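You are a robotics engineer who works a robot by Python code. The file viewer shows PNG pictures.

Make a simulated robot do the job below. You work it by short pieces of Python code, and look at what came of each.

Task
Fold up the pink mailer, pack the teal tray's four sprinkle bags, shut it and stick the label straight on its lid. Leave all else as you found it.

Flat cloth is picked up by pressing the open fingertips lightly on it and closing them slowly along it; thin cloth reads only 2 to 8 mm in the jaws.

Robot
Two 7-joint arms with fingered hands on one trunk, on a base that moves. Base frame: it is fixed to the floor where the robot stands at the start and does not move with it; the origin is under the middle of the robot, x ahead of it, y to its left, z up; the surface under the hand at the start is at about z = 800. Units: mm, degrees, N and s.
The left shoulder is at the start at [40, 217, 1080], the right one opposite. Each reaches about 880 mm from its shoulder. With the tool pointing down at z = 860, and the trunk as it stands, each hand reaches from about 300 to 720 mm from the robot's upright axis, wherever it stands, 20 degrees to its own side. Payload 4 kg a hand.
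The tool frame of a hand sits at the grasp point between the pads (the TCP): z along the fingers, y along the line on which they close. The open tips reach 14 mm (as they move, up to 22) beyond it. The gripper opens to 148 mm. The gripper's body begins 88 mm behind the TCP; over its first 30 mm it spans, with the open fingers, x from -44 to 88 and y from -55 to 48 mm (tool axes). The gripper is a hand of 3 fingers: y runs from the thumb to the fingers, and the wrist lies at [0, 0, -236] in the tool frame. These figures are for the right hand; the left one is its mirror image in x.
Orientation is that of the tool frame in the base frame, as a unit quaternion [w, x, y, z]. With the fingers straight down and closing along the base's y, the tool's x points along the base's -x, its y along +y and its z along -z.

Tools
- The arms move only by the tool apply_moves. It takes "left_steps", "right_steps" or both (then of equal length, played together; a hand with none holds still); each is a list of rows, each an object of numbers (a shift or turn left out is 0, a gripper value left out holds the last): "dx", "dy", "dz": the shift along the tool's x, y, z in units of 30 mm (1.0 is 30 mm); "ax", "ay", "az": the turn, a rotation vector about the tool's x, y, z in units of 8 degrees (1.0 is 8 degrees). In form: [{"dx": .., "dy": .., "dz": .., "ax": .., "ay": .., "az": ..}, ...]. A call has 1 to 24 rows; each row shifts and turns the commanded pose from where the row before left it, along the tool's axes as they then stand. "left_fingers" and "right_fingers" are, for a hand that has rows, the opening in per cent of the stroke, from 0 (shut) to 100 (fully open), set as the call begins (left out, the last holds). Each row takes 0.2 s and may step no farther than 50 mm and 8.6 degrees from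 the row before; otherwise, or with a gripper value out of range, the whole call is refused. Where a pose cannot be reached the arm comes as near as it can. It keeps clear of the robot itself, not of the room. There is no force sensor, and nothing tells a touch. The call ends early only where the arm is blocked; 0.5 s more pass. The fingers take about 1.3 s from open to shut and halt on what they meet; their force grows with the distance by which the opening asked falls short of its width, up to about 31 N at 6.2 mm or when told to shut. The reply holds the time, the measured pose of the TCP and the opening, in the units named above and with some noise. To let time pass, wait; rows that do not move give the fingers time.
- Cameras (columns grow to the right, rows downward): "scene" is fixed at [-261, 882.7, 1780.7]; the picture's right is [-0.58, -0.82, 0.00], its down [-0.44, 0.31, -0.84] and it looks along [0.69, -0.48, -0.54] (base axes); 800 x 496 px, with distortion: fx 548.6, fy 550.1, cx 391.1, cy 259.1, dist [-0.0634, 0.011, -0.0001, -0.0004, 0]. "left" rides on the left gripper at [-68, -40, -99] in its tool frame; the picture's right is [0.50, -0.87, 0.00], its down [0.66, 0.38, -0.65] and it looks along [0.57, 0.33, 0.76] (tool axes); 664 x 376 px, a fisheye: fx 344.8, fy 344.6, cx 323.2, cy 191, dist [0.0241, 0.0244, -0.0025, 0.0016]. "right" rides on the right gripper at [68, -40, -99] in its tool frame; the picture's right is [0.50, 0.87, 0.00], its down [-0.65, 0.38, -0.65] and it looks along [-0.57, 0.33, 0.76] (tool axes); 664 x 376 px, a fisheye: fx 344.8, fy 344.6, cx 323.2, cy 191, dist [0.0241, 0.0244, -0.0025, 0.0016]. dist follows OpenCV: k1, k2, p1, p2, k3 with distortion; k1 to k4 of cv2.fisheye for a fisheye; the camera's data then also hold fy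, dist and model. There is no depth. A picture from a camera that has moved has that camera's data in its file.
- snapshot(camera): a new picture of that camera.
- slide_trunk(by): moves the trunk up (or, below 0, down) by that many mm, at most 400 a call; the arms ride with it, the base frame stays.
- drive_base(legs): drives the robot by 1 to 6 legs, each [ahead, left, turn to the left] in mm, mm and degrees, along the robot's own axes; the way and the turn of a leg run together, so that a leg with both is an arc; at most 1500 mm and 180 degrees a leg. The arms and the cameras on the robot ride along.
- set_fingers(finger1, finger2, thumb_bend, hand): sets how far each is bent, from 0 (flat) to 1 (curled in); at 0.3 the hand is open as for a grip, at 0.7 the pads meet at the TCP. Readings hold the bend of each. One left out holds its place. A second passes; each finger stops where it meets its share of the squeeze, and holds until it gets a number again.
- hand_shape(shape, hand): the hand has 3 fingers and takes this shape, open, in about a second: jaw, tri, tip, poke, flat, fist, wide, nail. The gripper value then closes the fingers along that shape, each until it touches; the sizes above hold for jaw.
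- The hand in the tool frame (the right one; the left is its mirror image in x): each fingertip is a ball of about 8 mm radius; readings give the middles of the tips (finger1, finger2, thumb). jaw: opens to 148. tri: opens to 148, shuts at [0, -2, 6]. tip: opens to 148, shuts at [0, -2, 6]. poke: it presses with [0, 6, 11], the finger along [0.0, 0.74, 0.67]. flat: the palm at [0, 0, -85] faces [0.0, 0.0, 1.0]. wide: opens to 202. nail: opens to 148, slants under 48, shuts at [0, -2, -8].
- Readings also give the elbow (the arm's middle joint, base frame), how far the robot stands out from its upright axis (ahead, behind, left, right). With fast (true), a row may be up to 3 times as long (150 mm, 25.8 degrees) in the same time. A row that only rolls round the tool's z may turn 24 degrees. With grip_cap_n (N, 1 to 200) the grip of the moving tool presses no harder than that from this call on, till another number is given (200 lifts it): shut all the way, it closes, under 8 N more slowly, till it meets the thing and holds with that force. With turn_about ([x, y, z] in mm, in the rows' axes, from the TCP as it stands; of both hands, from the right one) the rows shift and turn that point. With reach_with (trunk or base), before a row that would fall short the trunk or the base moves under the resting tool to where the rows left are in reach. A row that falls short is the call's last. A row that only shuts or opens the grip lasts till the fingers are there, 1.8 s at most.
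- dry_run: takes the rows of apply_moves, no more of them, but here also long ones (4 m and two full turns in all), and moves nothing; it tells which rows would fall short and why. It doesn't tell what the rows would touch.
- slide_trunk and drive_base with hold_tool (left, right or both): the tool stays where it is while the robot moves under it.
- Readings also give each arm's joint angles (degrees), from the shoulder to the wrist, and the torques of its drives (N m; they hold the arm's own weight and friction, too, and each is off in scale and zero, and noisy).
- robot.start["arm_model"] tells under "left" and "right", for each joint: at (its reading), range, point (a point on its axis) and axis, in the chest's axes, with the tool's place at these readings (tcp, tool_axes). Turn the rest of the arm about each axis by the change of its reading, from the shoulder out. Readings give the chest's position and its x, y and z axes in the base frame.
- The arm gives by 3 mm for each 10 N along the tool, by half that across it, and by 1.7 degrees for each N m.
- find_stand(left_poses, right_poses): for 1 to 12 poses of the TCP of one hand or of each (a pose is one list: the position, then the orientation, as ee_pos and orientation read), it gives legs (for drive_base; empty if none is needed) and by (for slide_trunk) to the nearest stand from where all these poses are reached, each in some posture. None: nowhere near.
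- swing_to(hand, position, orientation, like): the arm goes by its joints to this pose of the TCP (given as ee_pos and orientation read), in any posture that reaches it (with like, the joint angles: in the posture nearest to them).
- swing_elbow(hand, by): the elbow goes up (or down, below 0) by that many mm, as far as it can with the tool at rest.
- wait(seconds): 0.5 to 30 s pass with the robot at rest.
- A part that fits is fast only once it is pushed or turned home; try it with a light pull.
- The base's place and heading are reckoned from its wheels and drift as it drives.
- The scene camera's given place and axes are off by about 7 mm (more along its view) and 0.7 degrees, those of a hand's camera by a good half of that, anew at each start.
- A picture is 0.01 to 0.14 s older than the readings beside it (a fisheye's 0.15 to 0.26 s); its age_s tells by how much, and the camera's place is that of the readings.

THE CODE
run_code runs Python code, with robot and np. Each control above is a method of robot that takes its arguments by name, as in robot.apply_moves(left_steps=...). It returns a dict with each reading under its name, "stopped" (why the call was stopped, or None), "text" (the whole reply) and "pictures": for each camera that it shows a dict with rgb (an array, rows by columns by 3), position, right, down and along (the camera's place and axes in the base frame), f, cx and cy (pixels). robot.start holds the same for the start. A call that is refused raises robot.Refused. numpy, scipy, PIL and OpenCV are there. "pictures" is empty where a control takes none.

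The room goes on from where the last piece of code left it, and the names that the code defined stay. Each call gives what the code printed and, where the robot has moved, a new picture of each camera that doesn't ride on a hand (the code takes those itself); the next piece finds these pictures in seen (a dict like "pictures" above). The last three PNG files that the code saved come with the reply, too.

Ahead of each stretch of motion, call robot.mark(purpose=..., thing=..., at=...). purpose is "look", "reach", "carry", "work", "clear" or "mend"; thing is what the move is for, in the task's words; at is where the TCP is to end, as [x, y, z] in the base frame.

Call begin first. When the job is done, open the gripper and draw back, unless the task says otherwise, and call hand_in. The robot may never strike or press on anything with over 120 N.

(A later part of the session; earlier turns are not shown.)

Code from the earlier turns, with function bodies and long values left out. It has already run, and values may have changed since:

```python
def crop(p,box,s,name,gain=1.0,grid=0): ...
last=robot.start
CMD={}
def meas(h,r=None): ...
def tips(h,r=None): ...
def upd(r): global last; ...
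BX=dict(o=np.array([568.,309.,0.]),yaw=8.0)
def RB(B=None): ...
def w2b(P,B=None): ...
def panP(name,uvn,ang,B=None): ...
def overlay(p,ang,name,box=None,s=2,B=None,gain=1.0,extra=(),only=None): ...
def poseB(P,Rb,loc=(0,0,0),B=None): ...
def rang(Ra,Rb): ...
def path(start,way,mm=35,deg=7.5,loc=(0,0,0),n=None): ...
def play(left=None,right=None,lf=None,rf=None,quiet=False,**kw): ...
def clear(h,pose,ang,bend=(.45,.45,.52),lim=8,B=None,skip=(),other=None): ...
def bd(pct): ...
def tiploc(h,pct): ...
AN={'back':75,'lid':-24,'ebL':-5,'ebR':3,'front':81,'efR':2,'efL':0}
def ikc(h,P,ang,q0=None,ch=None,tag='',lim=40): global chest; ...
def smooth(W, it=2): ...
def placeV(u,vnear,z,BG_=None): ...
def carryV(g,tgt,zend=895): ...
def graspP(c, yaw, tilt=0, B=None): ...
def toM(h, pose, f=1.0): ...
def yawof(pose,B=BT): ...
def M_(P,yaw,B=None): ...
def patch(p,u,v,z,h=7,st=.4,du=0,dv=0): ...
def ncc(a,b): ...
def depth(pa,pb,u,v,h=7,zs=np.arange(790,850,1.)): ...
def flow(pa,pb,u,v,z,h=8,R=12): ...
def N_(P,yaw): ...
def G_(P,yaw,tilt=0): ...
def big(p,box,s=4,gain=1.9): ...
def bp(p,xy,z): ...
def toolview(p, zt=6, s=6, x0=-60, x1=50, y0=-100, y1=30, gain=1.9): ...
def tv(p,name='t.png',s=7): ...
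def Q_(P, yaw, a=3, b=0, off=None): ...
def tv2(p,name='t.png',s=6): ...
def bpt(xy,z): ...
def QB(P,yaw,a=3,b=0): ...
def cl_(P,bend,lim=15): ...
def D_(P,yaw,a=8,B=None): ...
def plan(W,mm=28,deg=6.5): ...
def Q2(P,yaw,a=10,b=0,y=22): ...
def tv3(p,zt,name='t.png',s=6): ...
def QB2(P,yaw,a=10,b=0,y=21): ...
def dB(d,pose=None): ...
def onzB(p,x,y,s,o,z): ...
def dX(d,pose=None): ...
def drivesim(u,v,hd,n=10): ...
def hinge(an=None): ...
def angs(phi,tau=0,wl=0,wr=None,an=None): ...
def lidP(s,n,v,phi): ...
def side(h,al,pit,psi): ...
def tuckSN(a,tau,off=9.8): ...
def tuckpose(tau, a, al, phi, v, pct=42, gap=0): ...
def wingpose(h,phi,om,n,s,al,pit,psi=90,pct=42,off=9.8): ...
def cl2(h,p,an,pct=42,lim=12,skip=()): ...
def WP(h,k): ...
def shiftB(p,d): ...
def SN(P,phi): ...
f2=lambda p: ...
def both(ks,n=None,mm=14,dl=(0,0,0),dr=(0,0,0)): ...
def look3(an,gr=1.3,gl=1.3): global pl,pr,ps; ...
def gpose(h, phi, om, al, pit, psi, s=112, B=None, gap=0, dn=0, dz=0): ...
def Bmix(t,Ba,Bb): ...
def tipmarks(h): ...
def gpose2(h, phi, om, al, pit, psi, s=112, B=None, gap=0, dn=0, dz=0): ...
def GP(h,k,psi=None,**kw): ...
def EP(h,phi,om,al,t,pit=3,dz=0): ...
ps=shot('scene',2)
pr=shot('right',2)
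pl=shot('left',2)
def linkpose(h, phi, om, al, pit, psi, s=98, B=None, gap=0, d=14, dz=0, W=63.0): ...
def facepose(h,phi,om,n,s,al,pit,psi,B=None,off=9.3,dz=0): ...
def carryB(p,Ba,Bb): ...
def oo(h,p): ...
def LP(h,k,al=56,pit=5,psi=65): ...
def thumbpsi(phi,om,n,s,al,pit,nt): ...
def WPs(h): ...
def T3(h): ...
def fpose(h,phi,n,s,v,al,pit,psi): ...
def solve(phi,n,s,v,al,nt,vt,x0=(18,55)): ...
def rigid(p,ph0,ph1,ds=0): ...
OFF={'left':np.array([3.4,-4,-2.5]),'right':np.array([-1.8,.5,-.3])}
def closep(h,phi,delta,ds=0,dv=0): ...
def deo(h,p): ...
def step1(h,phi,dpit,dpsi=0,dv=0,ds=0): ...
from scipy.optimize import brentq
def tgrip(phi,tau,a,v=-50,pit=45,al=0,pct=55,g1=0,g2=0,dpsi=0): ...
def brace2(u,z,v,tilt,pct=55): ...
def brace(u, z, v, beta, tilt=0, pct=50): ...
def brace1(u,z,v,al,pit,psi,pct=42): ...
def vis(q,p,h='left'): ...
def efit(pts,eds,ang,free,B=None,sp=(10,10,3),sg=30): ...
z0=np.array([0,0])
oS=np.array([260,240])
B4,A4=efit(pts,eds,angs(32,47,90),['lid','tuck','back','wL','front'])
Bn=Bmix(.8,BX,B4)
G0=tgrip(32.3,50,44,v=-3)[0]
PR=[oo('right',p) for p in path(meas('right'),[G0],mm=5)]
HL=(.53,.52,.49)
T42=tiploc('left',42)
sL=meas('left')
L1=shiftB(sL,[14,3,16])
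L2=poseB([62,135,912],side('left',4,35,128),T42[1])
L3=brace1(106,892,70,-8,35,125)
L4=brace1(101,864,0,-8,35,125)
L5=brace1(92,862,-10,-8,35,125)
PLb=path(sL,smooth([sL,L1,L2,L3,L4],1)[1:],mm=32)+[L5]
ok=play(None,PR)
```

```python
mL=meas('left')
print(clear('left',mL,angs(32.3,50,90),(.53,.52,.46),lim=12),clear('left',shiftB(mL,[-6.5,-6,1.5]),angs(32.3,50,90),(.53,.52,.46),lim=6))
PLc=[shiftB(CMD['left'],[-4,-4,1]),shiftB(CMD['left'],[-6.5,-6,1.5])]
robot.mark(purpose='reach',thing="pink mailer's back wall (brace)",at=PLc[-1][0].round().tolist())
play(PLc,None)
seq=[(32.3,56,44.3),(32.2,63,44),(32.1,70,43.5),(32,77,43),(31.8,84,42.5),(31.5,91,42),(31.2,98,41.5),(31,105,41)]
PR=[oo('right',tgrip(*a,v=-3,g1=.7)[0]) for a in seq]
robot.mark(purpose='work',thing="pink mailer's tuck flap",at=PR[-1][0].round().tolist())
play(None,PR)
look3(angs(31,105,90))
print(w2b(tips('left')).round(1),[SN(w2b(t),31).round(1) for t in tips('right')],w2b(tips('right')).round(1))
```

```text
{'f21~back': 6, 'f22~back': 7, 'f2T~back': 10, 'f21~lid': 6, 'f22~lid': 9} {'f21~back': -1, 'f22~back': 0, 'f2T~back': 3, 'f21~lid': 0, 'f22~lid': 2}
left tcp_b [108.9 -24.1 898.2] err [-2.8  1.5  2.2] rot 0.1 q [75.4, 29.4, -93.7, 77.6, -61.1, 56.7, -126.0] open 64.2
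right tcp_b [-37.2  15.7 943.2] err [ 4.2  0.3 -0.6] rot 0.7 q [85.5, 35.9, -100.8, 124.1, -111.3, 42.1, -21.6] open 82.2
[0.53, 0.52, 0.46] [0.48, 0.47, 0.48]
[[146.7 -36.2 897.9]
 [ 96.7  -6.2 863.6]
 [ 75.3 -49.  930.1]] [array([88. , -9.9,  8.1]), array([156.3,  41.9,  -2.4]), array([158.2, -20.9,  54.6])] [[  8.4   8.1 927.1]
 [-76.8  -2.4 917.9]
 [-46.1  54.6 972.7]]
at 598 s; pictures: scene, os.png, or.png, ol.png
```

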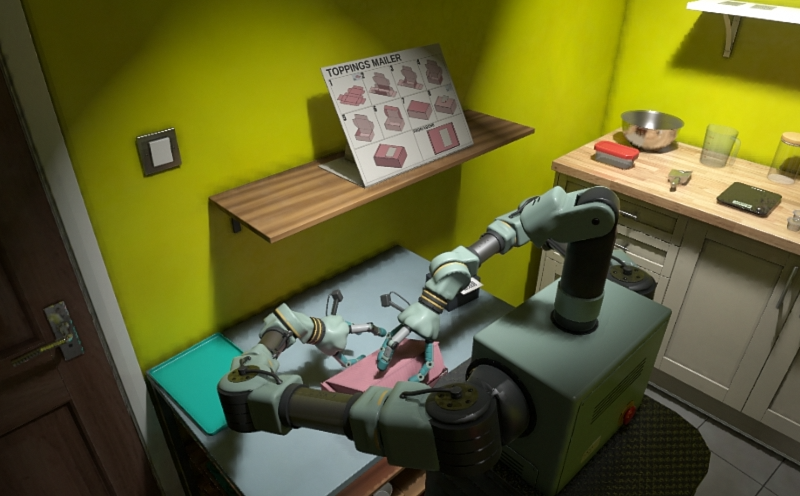

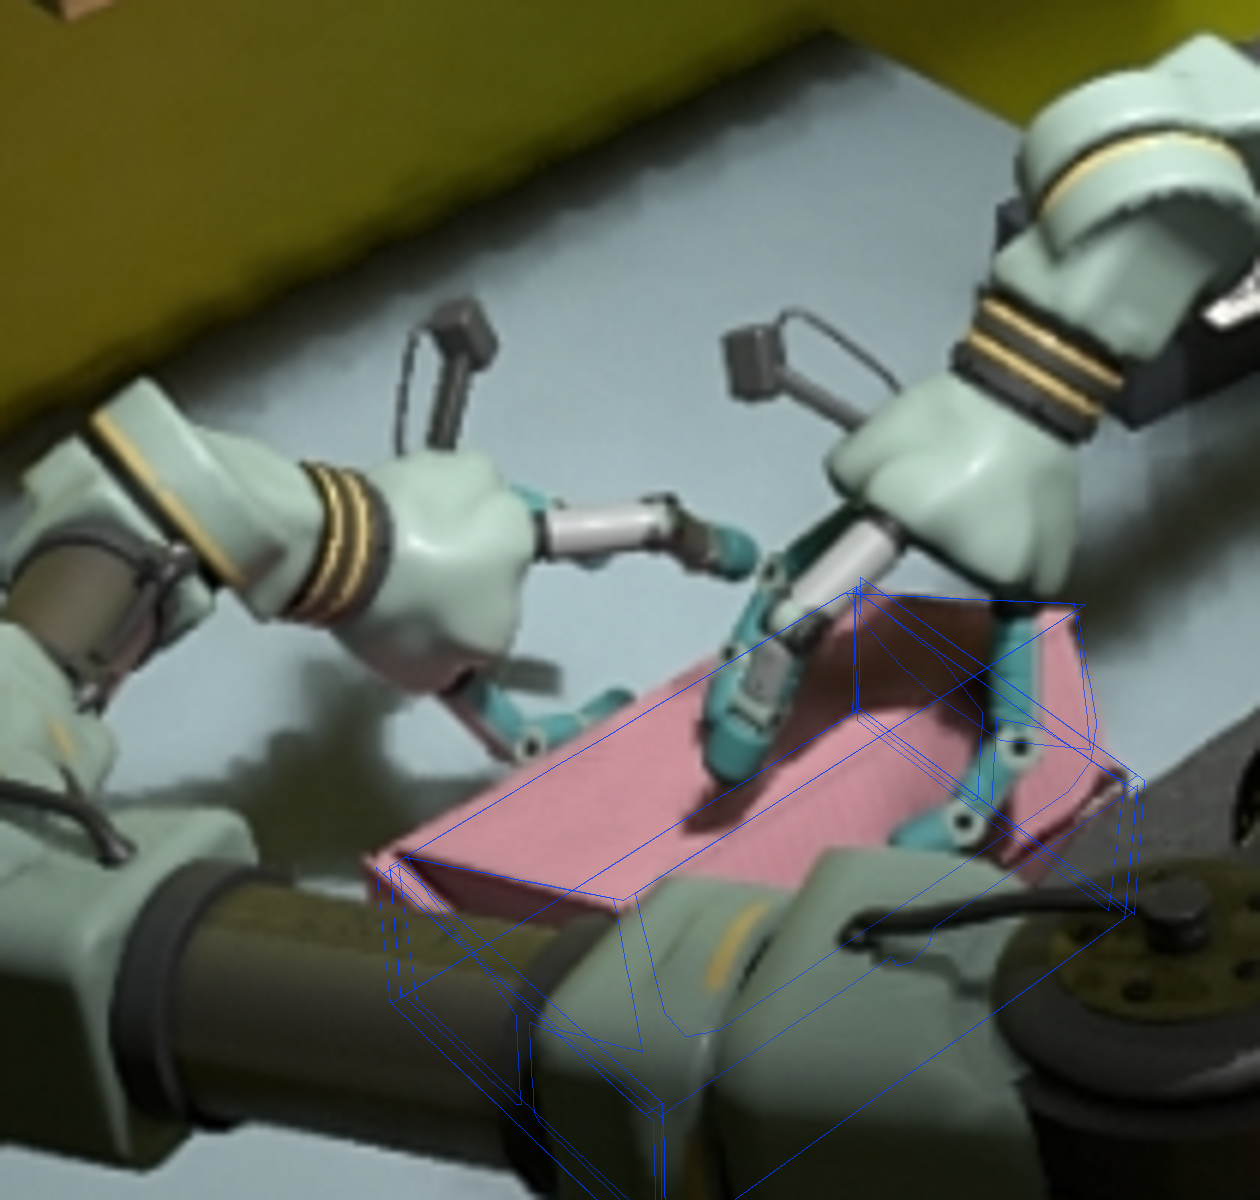

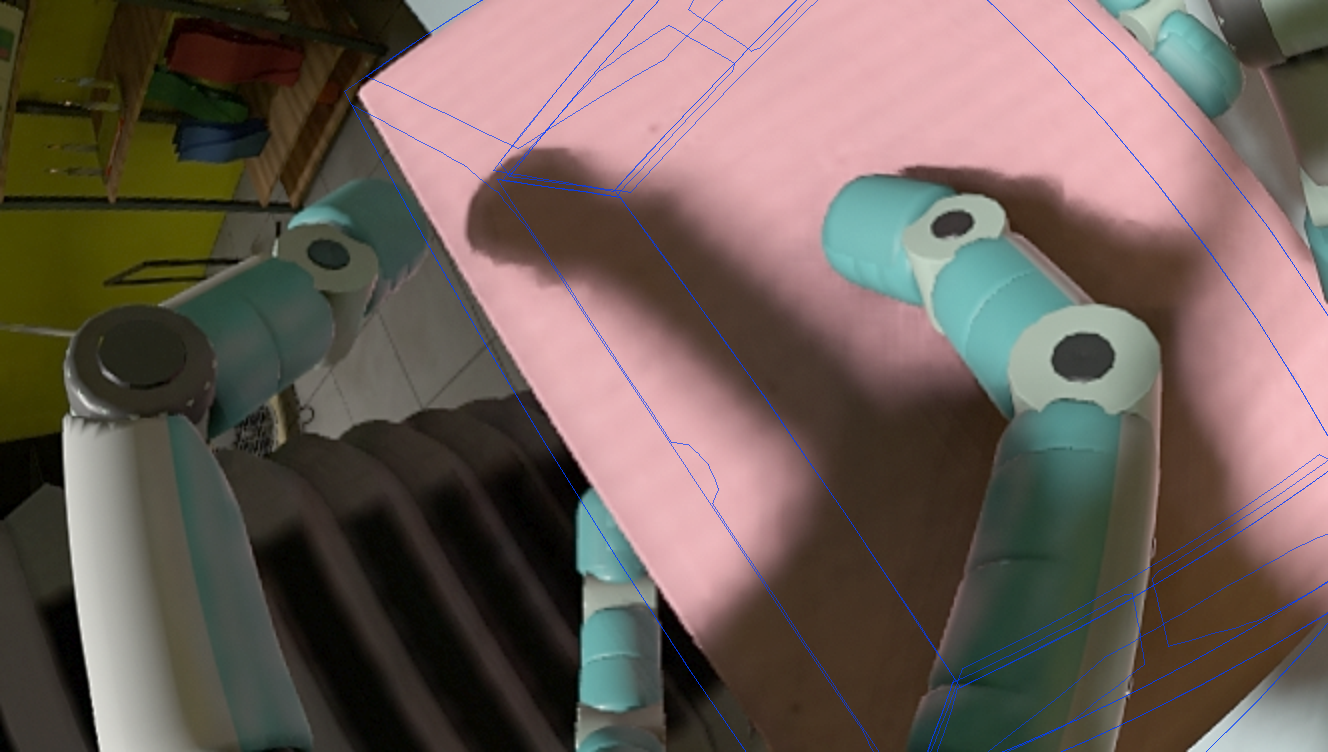

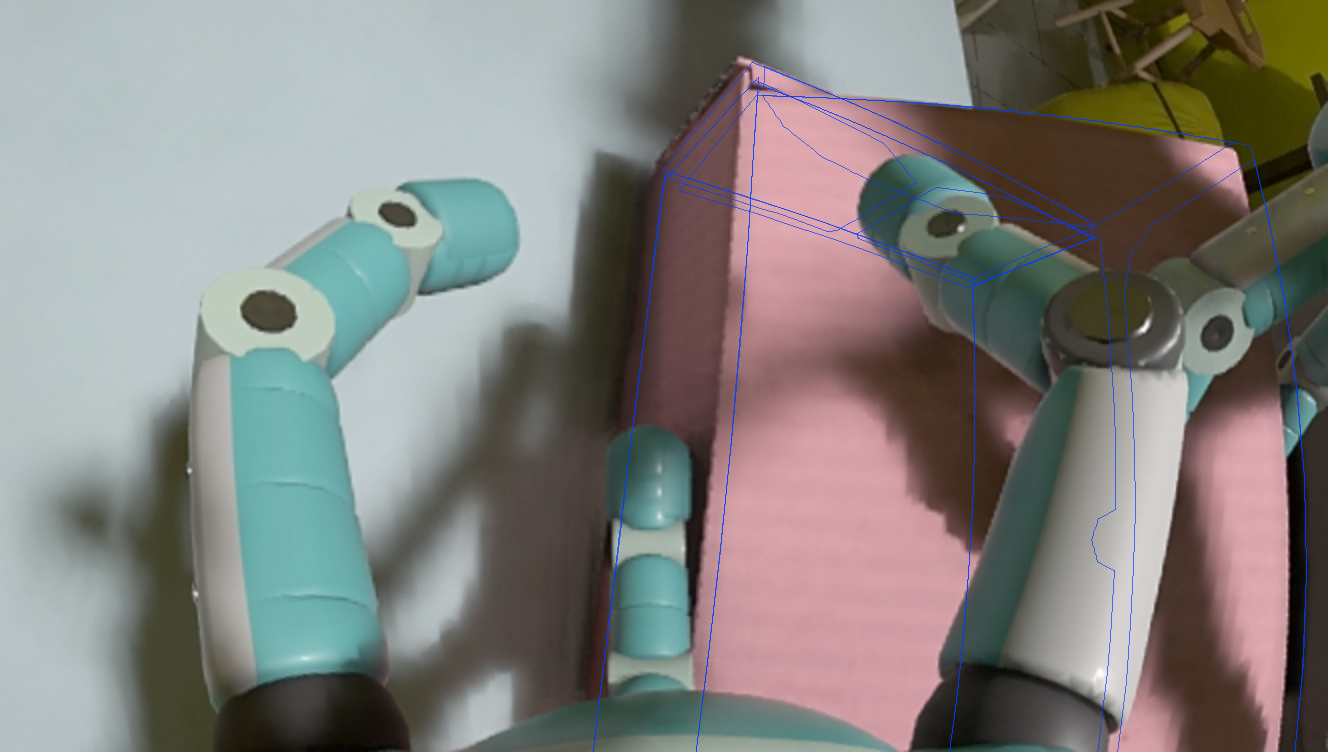

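```python
pts=[(pl,'oR',(81,-197.5),(738,58),2,z0),(pl,'oR',(81,-124.5),(657,163),2,z0),(pl,'lid',(308.5,-113),(1234,148),2,z0),(pr,'lid',(308.5,113),(358,94),2,z0),(ps,'lid',(308.5,-113),(1075,603),6,oS),(ps,'oL',(81,197.5),(362,860),6,oS)]
eds=[(pl,'lid',(152.5,-113),(152.5,113),xy,2,z0) for xy in [(742,100),(699,660)]]+[(pl,'lid',(308.5,-113),(308.5,113),xy,2,z0) for xy in [(1284,450),(1288,700)]]+\
 [(pl,'back',(80,-120),(80,120),xy,2,z0) for xy in [(622,420),(587,680)]]+[(pr,'lid',(308.5,-113),(308.5,113),xy,2,z0) for xy in [(530,392),(690,635),(762,745)]]+\
 [(pr,'lid',(152.5,-113),(152.5,113),xy,2,z0) for xy in [(1105,5),(1290,218)]]
B5,A5=efit(pts,eds,angs(31,105,90),['lid','back'])
old=(dict(BX),dict(AN));BX.update(B5);AN['back']=A5['back'];ph=180-A5['back']-A5['lid']
S=[SN(w2b(t),ph) for t in tips('right')];d=S[1][:2]-[156,0]
tau=np.degrees(np.arctan2(d[1],d[0])+np.arcsin(8.8/np.linalg.norm(d)));print(hinge(),ph,np.round(S,1),'tau',tau,'a',np.sqrt(d@d-8.8**2),w2b(tips('right')).round(1))
print(panP('tuck',[[378,0]],angs(ph,tau,90)),panP('front',[[-153.5,50]],AN))
overlay(ps,angs(ph,tau,90),'os.png',(400,320,470,400),14,gain=1.3);crop(ps,(400,320,470,400),14,'c2.png',gain=1.3);
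```

```text
[ 4.3 -0.3  0.3] {'lid': 58.9, 'back': 91.7} phi 29.4 [0.0, -0.4, -3.1, 2.2, 1.6, -0.8, 0.6, -0.2, 1.3, 1.0, 1.4, 0.5, 1.1, -2.1, 2.0, -1.1, -0.3, 1.7, -1.8, -0.2, -1.4, 4.2, 4.2]
[ 77.9   0.  873.3] 29.404582588152365 [[ 90.7 -10.7   8.4]
 [160.4  39.2  -1.7]
 [160.3 -23.8  55.1]] tau 96.44762269090015 a 38.44555528496757 [[  4.1   8.4 927.1]
 [-81.1  -1.7 917.9]
 [-50.1  55.1 972.7]]
[[-85.1   0.  885.9]] [[-81.3  50.  874.3]]
at 598 s; pictures: os.png, c2.png
```

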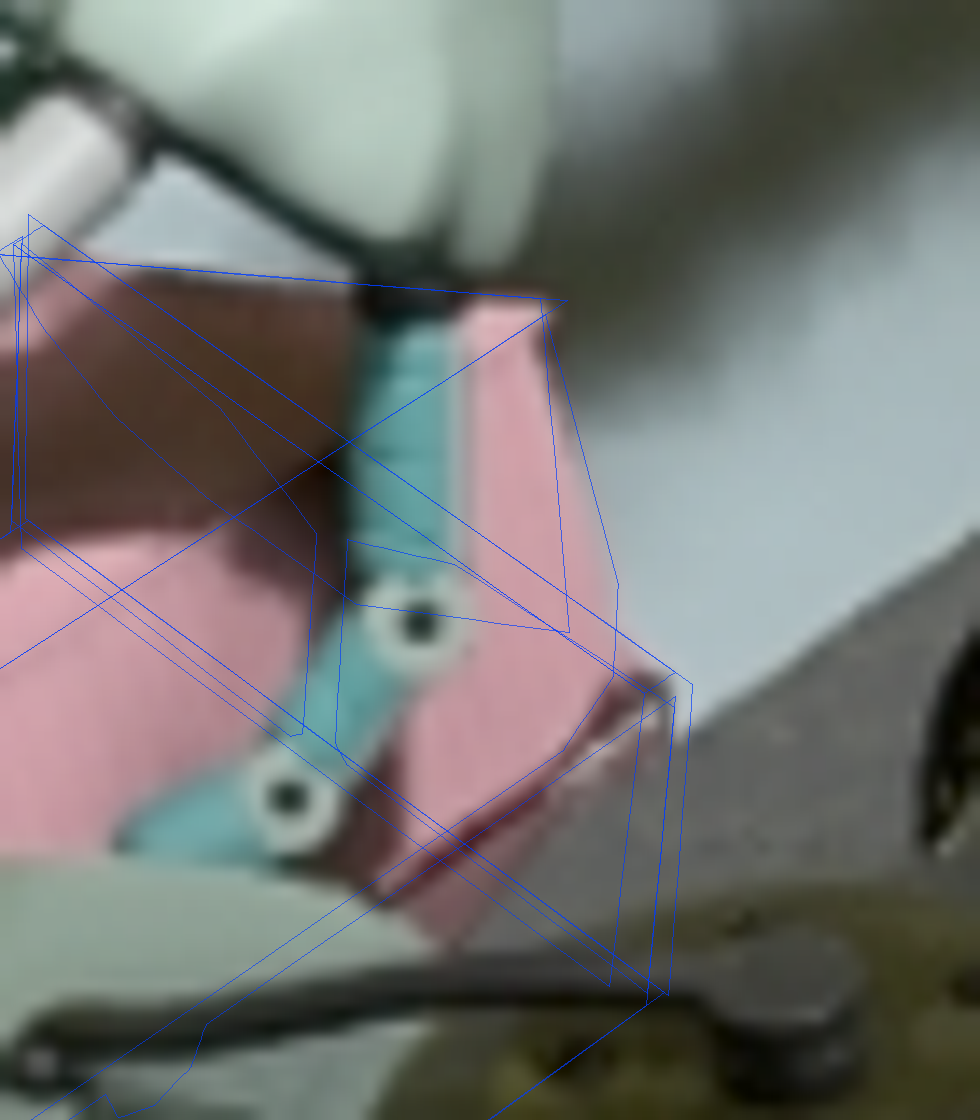

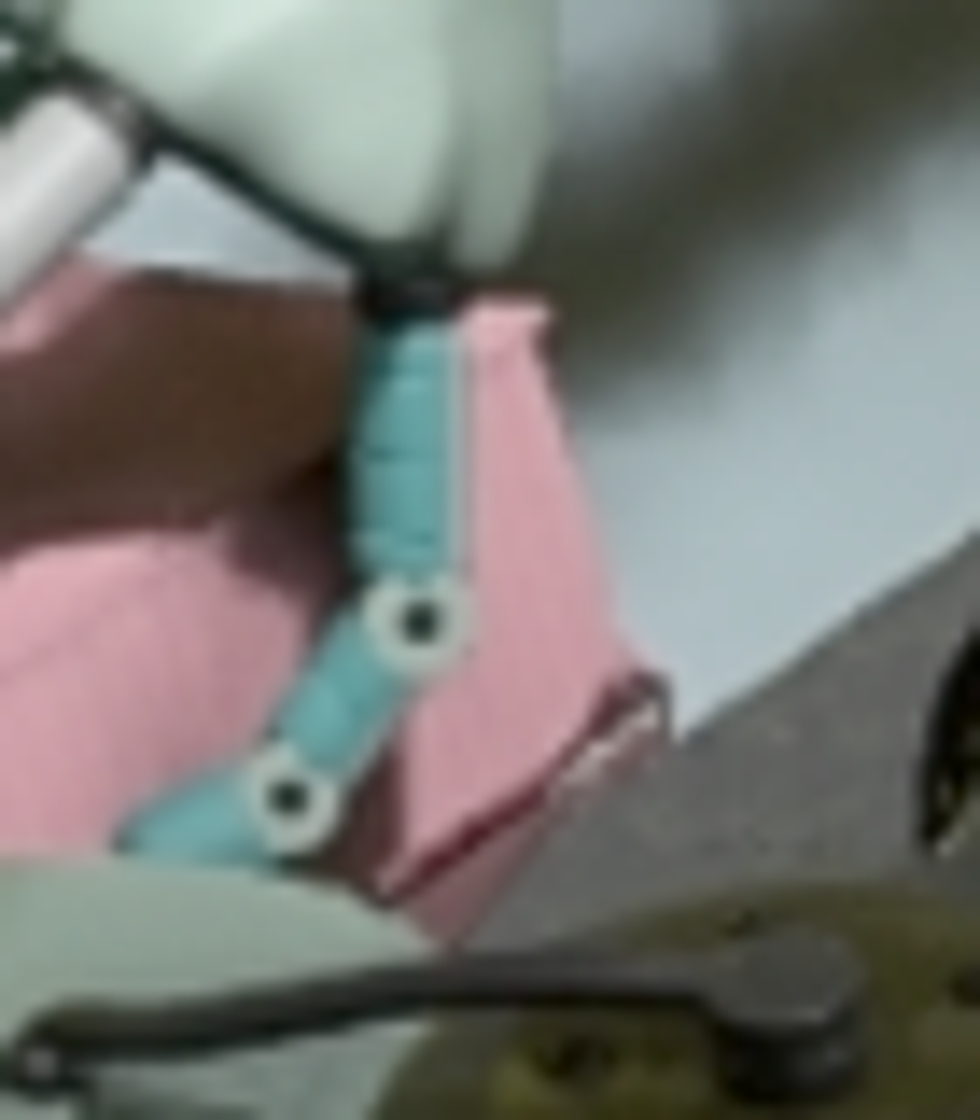

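```python
TT=np.array(last['right_fingertips']);print(TT)
def tg2(phi,tau,a,v=-2,pit=45,al=0,g1=0,g2=0,dpsi=0):
    T=TT;P2=lidP(*tuckSN(a,tau,8.8+g2),v,phi)
    def e(psi):
        R=side('right',al,pit,psi);return SN(P2+R@(T[0]-T[1]),phi)[1]+9.3+g1
    psi=brentq(e,40,150);R=side('right',al,pit,psi);P1=P2+R@(T[0]-T[1])
    return poseB(P1,side('right',al,pit,psi+dpsi),T[0]),psi,SN(P1,phi),P2
m=meas('right');p=tg2(29.4,96.4,38.4,g1=1.4)[0]
print((p[0]-m[0])@RB(),rang(p[1],m[1]),(CMD['right'][0]-m[0])@RB())
HR=(.48,.47,.48)
for phi,tau,a,al in [(29.4,96.4,38.4,0),(29.4,103,38,3),(29,110,37.5,6),(26,111,37.5,8),(23,110,37.5,9),(20,108,37.5,10),(19,106,37.5,10)]:
    p,psi,s1,P2=tg2(phi,tau,a,al=al,g1=1)
    print(phi,tau,'psi %.0f'%psi,s1.round(),P2.round(),'tip',panP('tuck',[[378,0]],angs(phi,tau,90))[0].round(),clear('right',p,angs(phi,tau,90),HR,lim=8,other=meas('left')+((.53,.52,.46),)))
```

```text
[[ 42.   24.3   6.1]
 [-44.3  23.4   5.3]
 [ -0.5 -49.2   6.4]]
[-0.1 -0.3  0.1] 0.393523896281186 [-4.2 -0.3  0.6]
29.4 96.4 psi 99 [ 90. -10.   8.] [-81.  -2. 918.] tip [-85.   0. 886.] {'f12~lid': 4, 'f1T~lid': 1, 'f22~tuck': 0, 'f2T~tuck': -2}
29.4 103 psi 99 [ 85. -10.   3.] [-77.  -2. 916.] tip [-78.   0. 883.] {'f12~lid': 4, 'f1T~lid': 1, 'f22~tuck': 0, 'f2T~tuck': -1}
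29 110 psi 99 [ 80. -10.  -2.] [-73.  -2. 913.] tip [-69.   0. 880.] {'f12~lid': 4, 'f1T~lid': 1, 'f22~tuck': 0, 'f2T~tuck': -1}
26 111 psi 103 [ 79. -10.  -0.] [-74.  -2. 905.] tip [-68.   0. 872.] {'f12~lid': 4, 'f1T~lid': 1, 'f21~tuck': 8, 'f22~tuck': 0, 'f2T~tuck': -1}
23 110 psi 107 [ 80. -10.   3.] [-76.  -2. 897.] tip [-69.   0. 865.] {'f12~lid': 4, 'f1T~lid': 1, 'f21~tuck': 7, 'f22~tuck': 0, 'f2T~tuck': -1}
20 108 psi 112 [ 82. -10.   6.] [-79.  -2. 889.] tip [-71.   0. 857.] {'f22~front': 6, 'f2T~front': 7, 'f12~lid': 4, 'f1T~lid': 1, 'f20~lid': 8, 'f20~tuck': 8, 'f21~tuck': 6, 'f22~tuck': 0, 'f2T~tuck': -1}
19 106 psi 113 [ 84. -10.   8.] [-80.  -2. 887.] tip [-73.   0. 855.] {'f22~front': 4, 'f2T~front': 5, 'f12~lid': 5, 'f1T~lid': 1, 'f21~tuck': 6, 'f22~tuck': -1, 'f2T~tuck': -1}
at 598 s; pictures: none, as the robot has not moved
```

```python
OFF['right']=np.array([-4.2,-.3,.6])
seq=[(29.4,103,38,3),(29,110,37.5,6),(26,111,37.5,8),(23,110,37.5,9),(20.3,108,37.5,10)]
PR=[oo('right',tg2(phi,tau,a,al=al,g1=1)[0]) for phi,tau,a,al in seq]
robot.mark(purpose='work',thing="pink mailer's tuck flap",at=PR[-1][0].round().tolist())
play(None,PR)
look3(angs(20.3,108,90))
print(w2b(tips('left')).round(1),[SN(w2b(t),20.3).round(1) for t in tips('right')],w2b(tips('right')).round(1))
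overlay(ps,angs(20.3,108,90),'os.png',(380,320,470,400),12,gain=1.3);
```

```text
right tcp_b [-44.9  14.5 922.3] err [ 1.8 -0.2  0.9] rot 0.5 q [82.7, 36.2, -102.1, 129.4, -134.0, 45.0, -8.5] open 81.5
[0.53, 0.52, 0.46] [0.47, 0.49, 0.48]
[[142.6 -35.7 897.4]
 [ 92.7  -5.3 863.3]
 [ 71.1 -48.1 929.7]] [array([ 82.9, -11.3,   5.2]), array([152.2,  37.5,  -3.2]), array([152.5, -25.5,  54.1])] [[  4.1   5.2 912.7]
 [-77.9  -3.2 890.9]
 [-56.3  54.1 950. ]]
at 600 s; pictures: scene, or.png, ol.png, os.png
```

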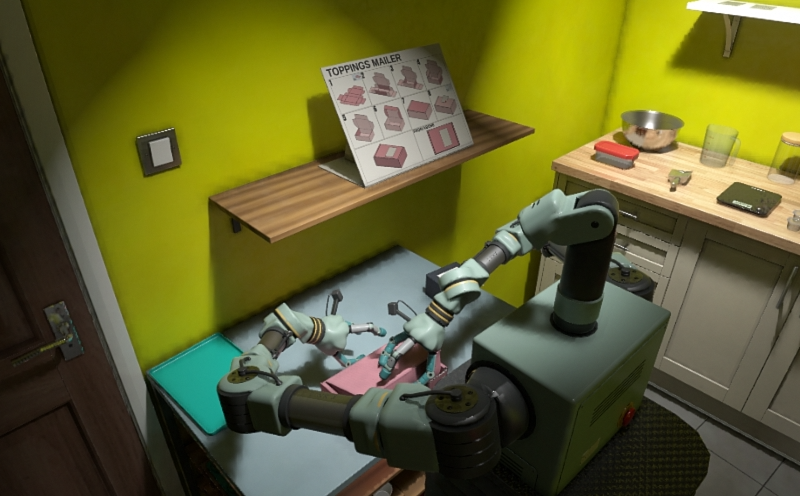

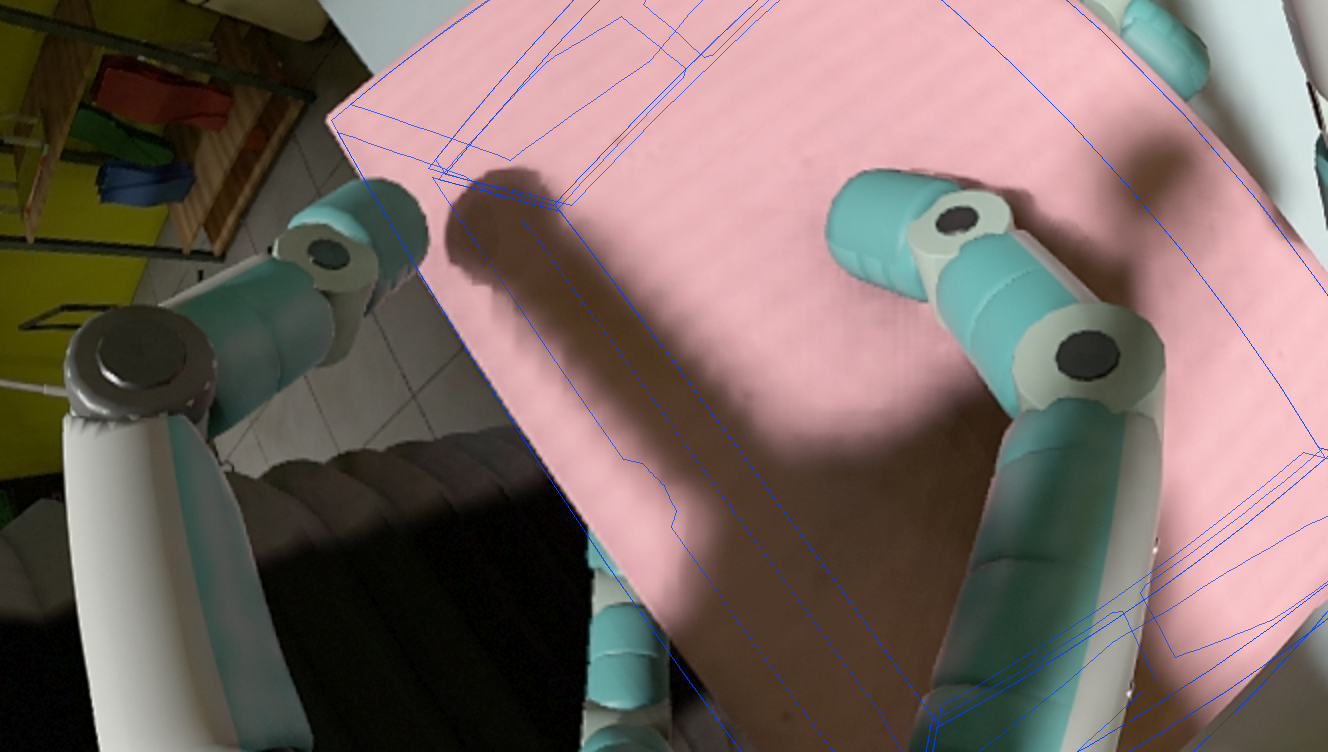

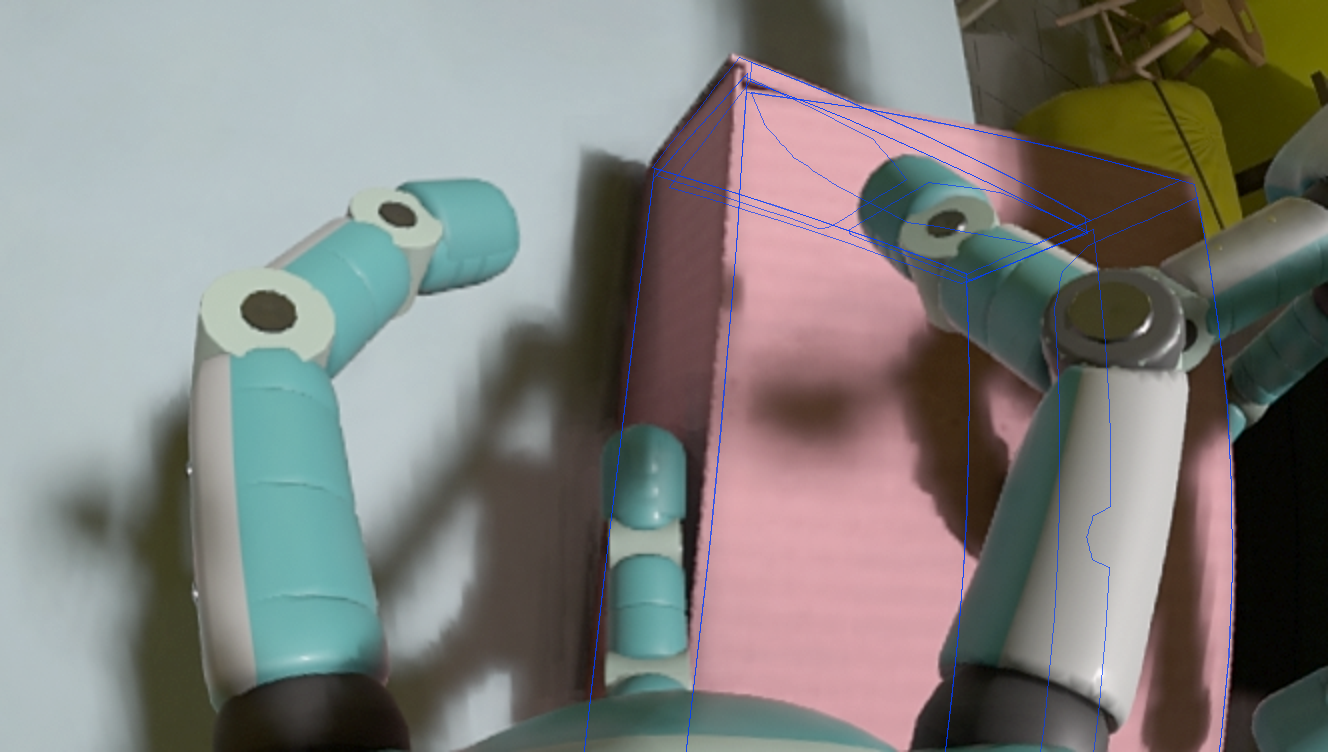

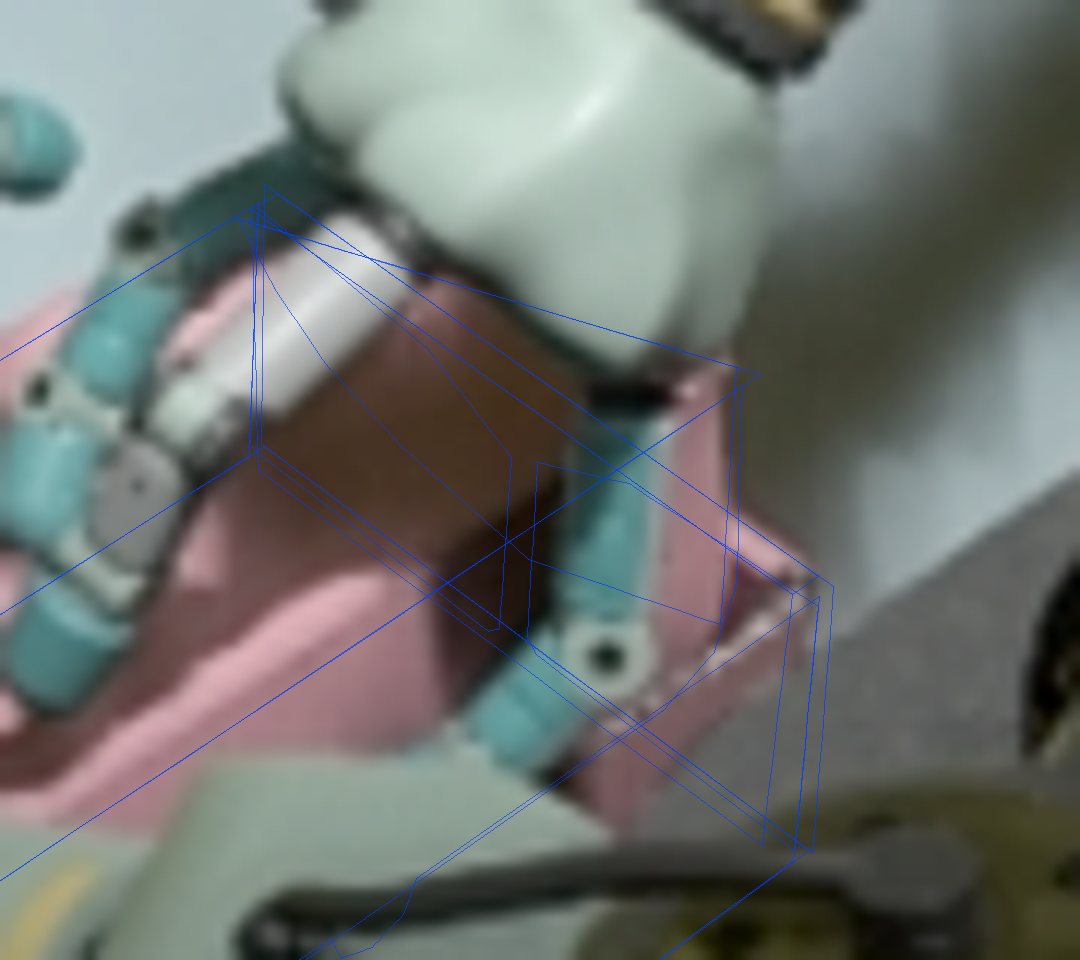

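```python
TT=np.array(last['right_fingertips'])
def pressp(phi,psi,s,v=5,al=10,pit=45): return poseB(lidP(s,-9.6,v,phi),side('right',al,pit,psi),TT[0])
m=meas('right');p=pressp(21.4,111,83)
print((p[0]-m[0])@RB(),rang(p[1],m[1]))
seq=[(21.4,104,82.5),(21.2,97,82),(19,90,81),(15,84,80),(11,80,79),(7,78,78.5),(3.5,78,78),(1,78,77.5),(-.5,78,77.5)]
for phi,psi,s in seq:
    p=pressp(phi,psi,s);print(phi,psi,w2b(p[0]+TT@p[1].T).round().tolist(),clear('right',p,angs(max(phi,0),100-max(0,(21-phi))*.4,90),HR,lim=8,other=meas('left')+((.53,.52,.46),)))
ikc('right',[pressp(*a) for a in seq],angs(10,95,90));
```

```text
[ 0.  -0.2 -0.3] 0.22781600421675546
21.4 104 [[5.0, 5.0, 912.0], [-79.0, 4.0, 897.0], [-48.0, 58.0, 955.0]] {'f12~lid': 3, 'f1T~lid': 0, 'f22~tuck': 0, 'f2T~tuck': -1}
21.2 97 [[5.0, 5.0, 912.0], [-80.0, 12.0, 904.0], [-39.0, 62.0, 960.0]] {'f12~lid': 3, 'f1T~lid': 0, 'f22~tuck': 2, 'f2T~tuck': 0}
19 90 [[4.0, 5.0, 909.0], [-80.0, 19.0, 908.0], [-30.0, 64.0, 961.0]] {'f12~lid': 3, 'f1T~lid': 0, 'f22~tuck': 3, 'f2T~tuck': 1}
15 84 [[3.0, 5.0, 903.0], [-79.0, 25.0, 909.0], [-23.0, 66.0, 958.0]] {'f12~lid': 3, 'f1T~lid': 1, 'f22~lid': 2, 'f2T~lid': 1, 'f22~tuck': 1, 'f2T~tuck': 0}
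11 80 [[2.0, 5.0, 898.0], [-79.0, 29.0, 908.0], [-18.0, 66.0, 955.0]] {'f12~lid': 3, 'f1T~lid': 1, 'f22~lid': 2, 'f2T~lid': -1, 'f22~tuck': 2, 'f2T~tuck': -1}
7 78 [[1.0, 5.0, 892.0], [-79.0, 31.0, 904.0], [-17.0, 67.0, 950.0]] {'f12~lid': 3, 'f1T~lid': 1, 'f22~lid': 8, 'f2T~lid': 4, 'f22~tuck': 8, 'f2T~tuck': 4}
3.5 78 [[1.0, 5.0, 888.0], [-80.0, 31.0, 900.0], [-17.0, 67.0, 945.0]] {'f12~lid': 3, 'f1T~lid': 1}
1 78 [[1.0, 5.0, 884.0], [-80.0, 31.0, 896.0], [-17.0, 67.0, 942.0]] {'f12~lid': 3, 'f1T~lid': 1}
-0.5 78 [[0.0, 5.0, 882.0], [-80.0, 31.0, 894.0], [-17.0, 67.0, 940.0]] {'f12~lid': 2, 'f1T~lid': 1}
 right 9 worst 0.0 marg 16 q4 124..128 [  70.   34.  -89.  124. -134.   55.   11.] elb [ -90. -412. 1080.] {}
at 600 s; pictures: none, as the robot has not moved
```

```python
HR2=(.47,.33,.48)
TT2=TT.copy();TT2[1]=[-.866*76.5,.5*76.5,6]
seq=[(21.2,101,82),(18,98,81.3),(14.5,95,80.5),(11,93,80),(7.5,92,79.5),(4.5,92,79),(2,92,78.7),(0,92,78.5)]
for phi,psi,s in seq:
    p=pressp(phi,psi,s);print(phi,psi,w2b(p[0]+TT2@p[1].T).round().tolist(),clear('right',p,angs(max(phi,0),97-max(0,(21-phi))*.3,90),HR2,lim=12,other=meas('left')+((.53,.52,.46),)))
for b in (.47,.43,.38): print(b,clear('right',pressp(*seq[0]),angs(21.2,100,90),(.47,b,.48),lim=14))
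ikc('right',[pressp(*a) for a in seq],angs(10,95,90));
```

```text
21.2 101 [[5.0, 5.0, 912.0], [-103.0, -1.0, 888.0], [-44.0, 60.0, 957.0]] {'f12~lid': 3, 'f1T~lid': 0}
18 98 [[4.0, 5.0, 908.0], [-106.0, 3.0, 887.0], [-42.0, 61.0, 955.0]] {'f12~lid': 3, 'f1T~lid': 0}
14.5 95 [[2.0, 5.0, 903.0], [-108.0, 7.0, 887.0], [-39.0, 62.0, 952.0]] {'f12~lid': 3, 'f1T~lid': 0}
11 93 [[1.0, 5.0, 898.0], [-109.0, 10.0, 884.0], [-38.0, 63.0, 948.0]] {'f12~lid': 3, 'f1T~lid': 0}
7.5 92 [[0.0, 5.0, 893.0], [-110.0, 12.0, 881.0], [-37.0, 64.0, 944.0]] {'f12~lid': 2, 'f1T~lid': 0}
4.5 92 [[-0.0, 5.0, 889.0], [-110.0, 12.0, 877.0], [-38.0, 64.0, 940.0]] {'f12~lid': 2, 'f1T~lid': 0}
2 92 [[-0.0, 5.0, 886.0], [-111.0, 12.0, 873.0], [-38.0, 64.0, 937.0]] {'f12~lid': 2, 'f1T~lid': 0}
0 92 [[-1.0, 5.0, 883.0], [-111.0, 12.0, 871.0], [-38.0, 64.0, 934.0]] {'f12~lid': 2, 'f1T~lid': 0}
0.47 {'f12~lid': 3, 'f1T~lid': 0, 'f21~tuck': 11, 'f22~tuck': 1, 'f2T~tuck': -1}
0.43 {'f12~lid': 3, 'f1T~lid': 0, 'f21~tuck': 13, 'f22~tuck': 6, 'f2T~tuck': 5}
0.38 {'f12~lid': 3, 'f1T~lid': 0, 'f22~tuck': 12, 'f2T~tuck': 11}
 right 8 worst 0.0 marg 16 q4 126..128 [  68.   35.  -88.  126. -136.   56.   -3.] elb [ -97. -418. 1070.] {}
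at 600 s; pictures: none, as the robot has not moved
```

```python
OFF['right']=np.array([-2.,0,-.8])
robot.mark(purpose='work',thing="pink mailer's lid",at=oo('right',pressp(0,92,78.5))[0].round().tolist())
play(None,[oo('right',pressp(21.3,106,82.5)),oo('right',pressp(21.2,101,82))])
upd(robot.set_fingers(finger2=.38,hand='right'))
print(last['right_bend'],w2b(tips('right')).round(1))
play(None,[oo('right',pressp(*a)) for a in seq[1:5]])
look3(angs(7.5,93,90))
print(w2b(tips('left')).round(1),[SN(w2b(t),7.5).round(1) for t in tips('right')],w2b(tips('right')).round(1))
```

```text
right tcp_b [-39.   17.5 927.6] err [ 4.1 -2.4  0.9] rot 0.5 q [81.0, 35.8, -98.7, 128.6, -132.9, 47.8, -1.5] open 82.2
[0.49, 0.38, 0.48] [[  6.2   4.5 912.5]
 [-91.7  -1.2 889.5]
 [-41.4  57.8 955.5]]
right tcp_b [-38.3  23.2 914.8] err [ 5.5 -1.3  1.7] rot 0.9 q [76.9, 34.9, -96.2, 128.2, -136.5, 50.6, 6.6] open 65.1
[0.53, 0.52, 0.46] [0.49, 0.38, 0.48]
[[141.3 -37.  896.2]
 [ 89.2  -6.9 862.6]
 [ 69.9 -49.7 928.5]] [array([ 76.3, -16.2,   8.2]), array([174.1,  12.7,  10.9]), array([120. , -56.4,  62.4])] [[  4.4   8.2 899.3]
 [-96.4  10.9 883.4]
 [-33.7  62.4 944.9]]
at 604 s; pictures: scene, os.png, or.png, ol.png
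```

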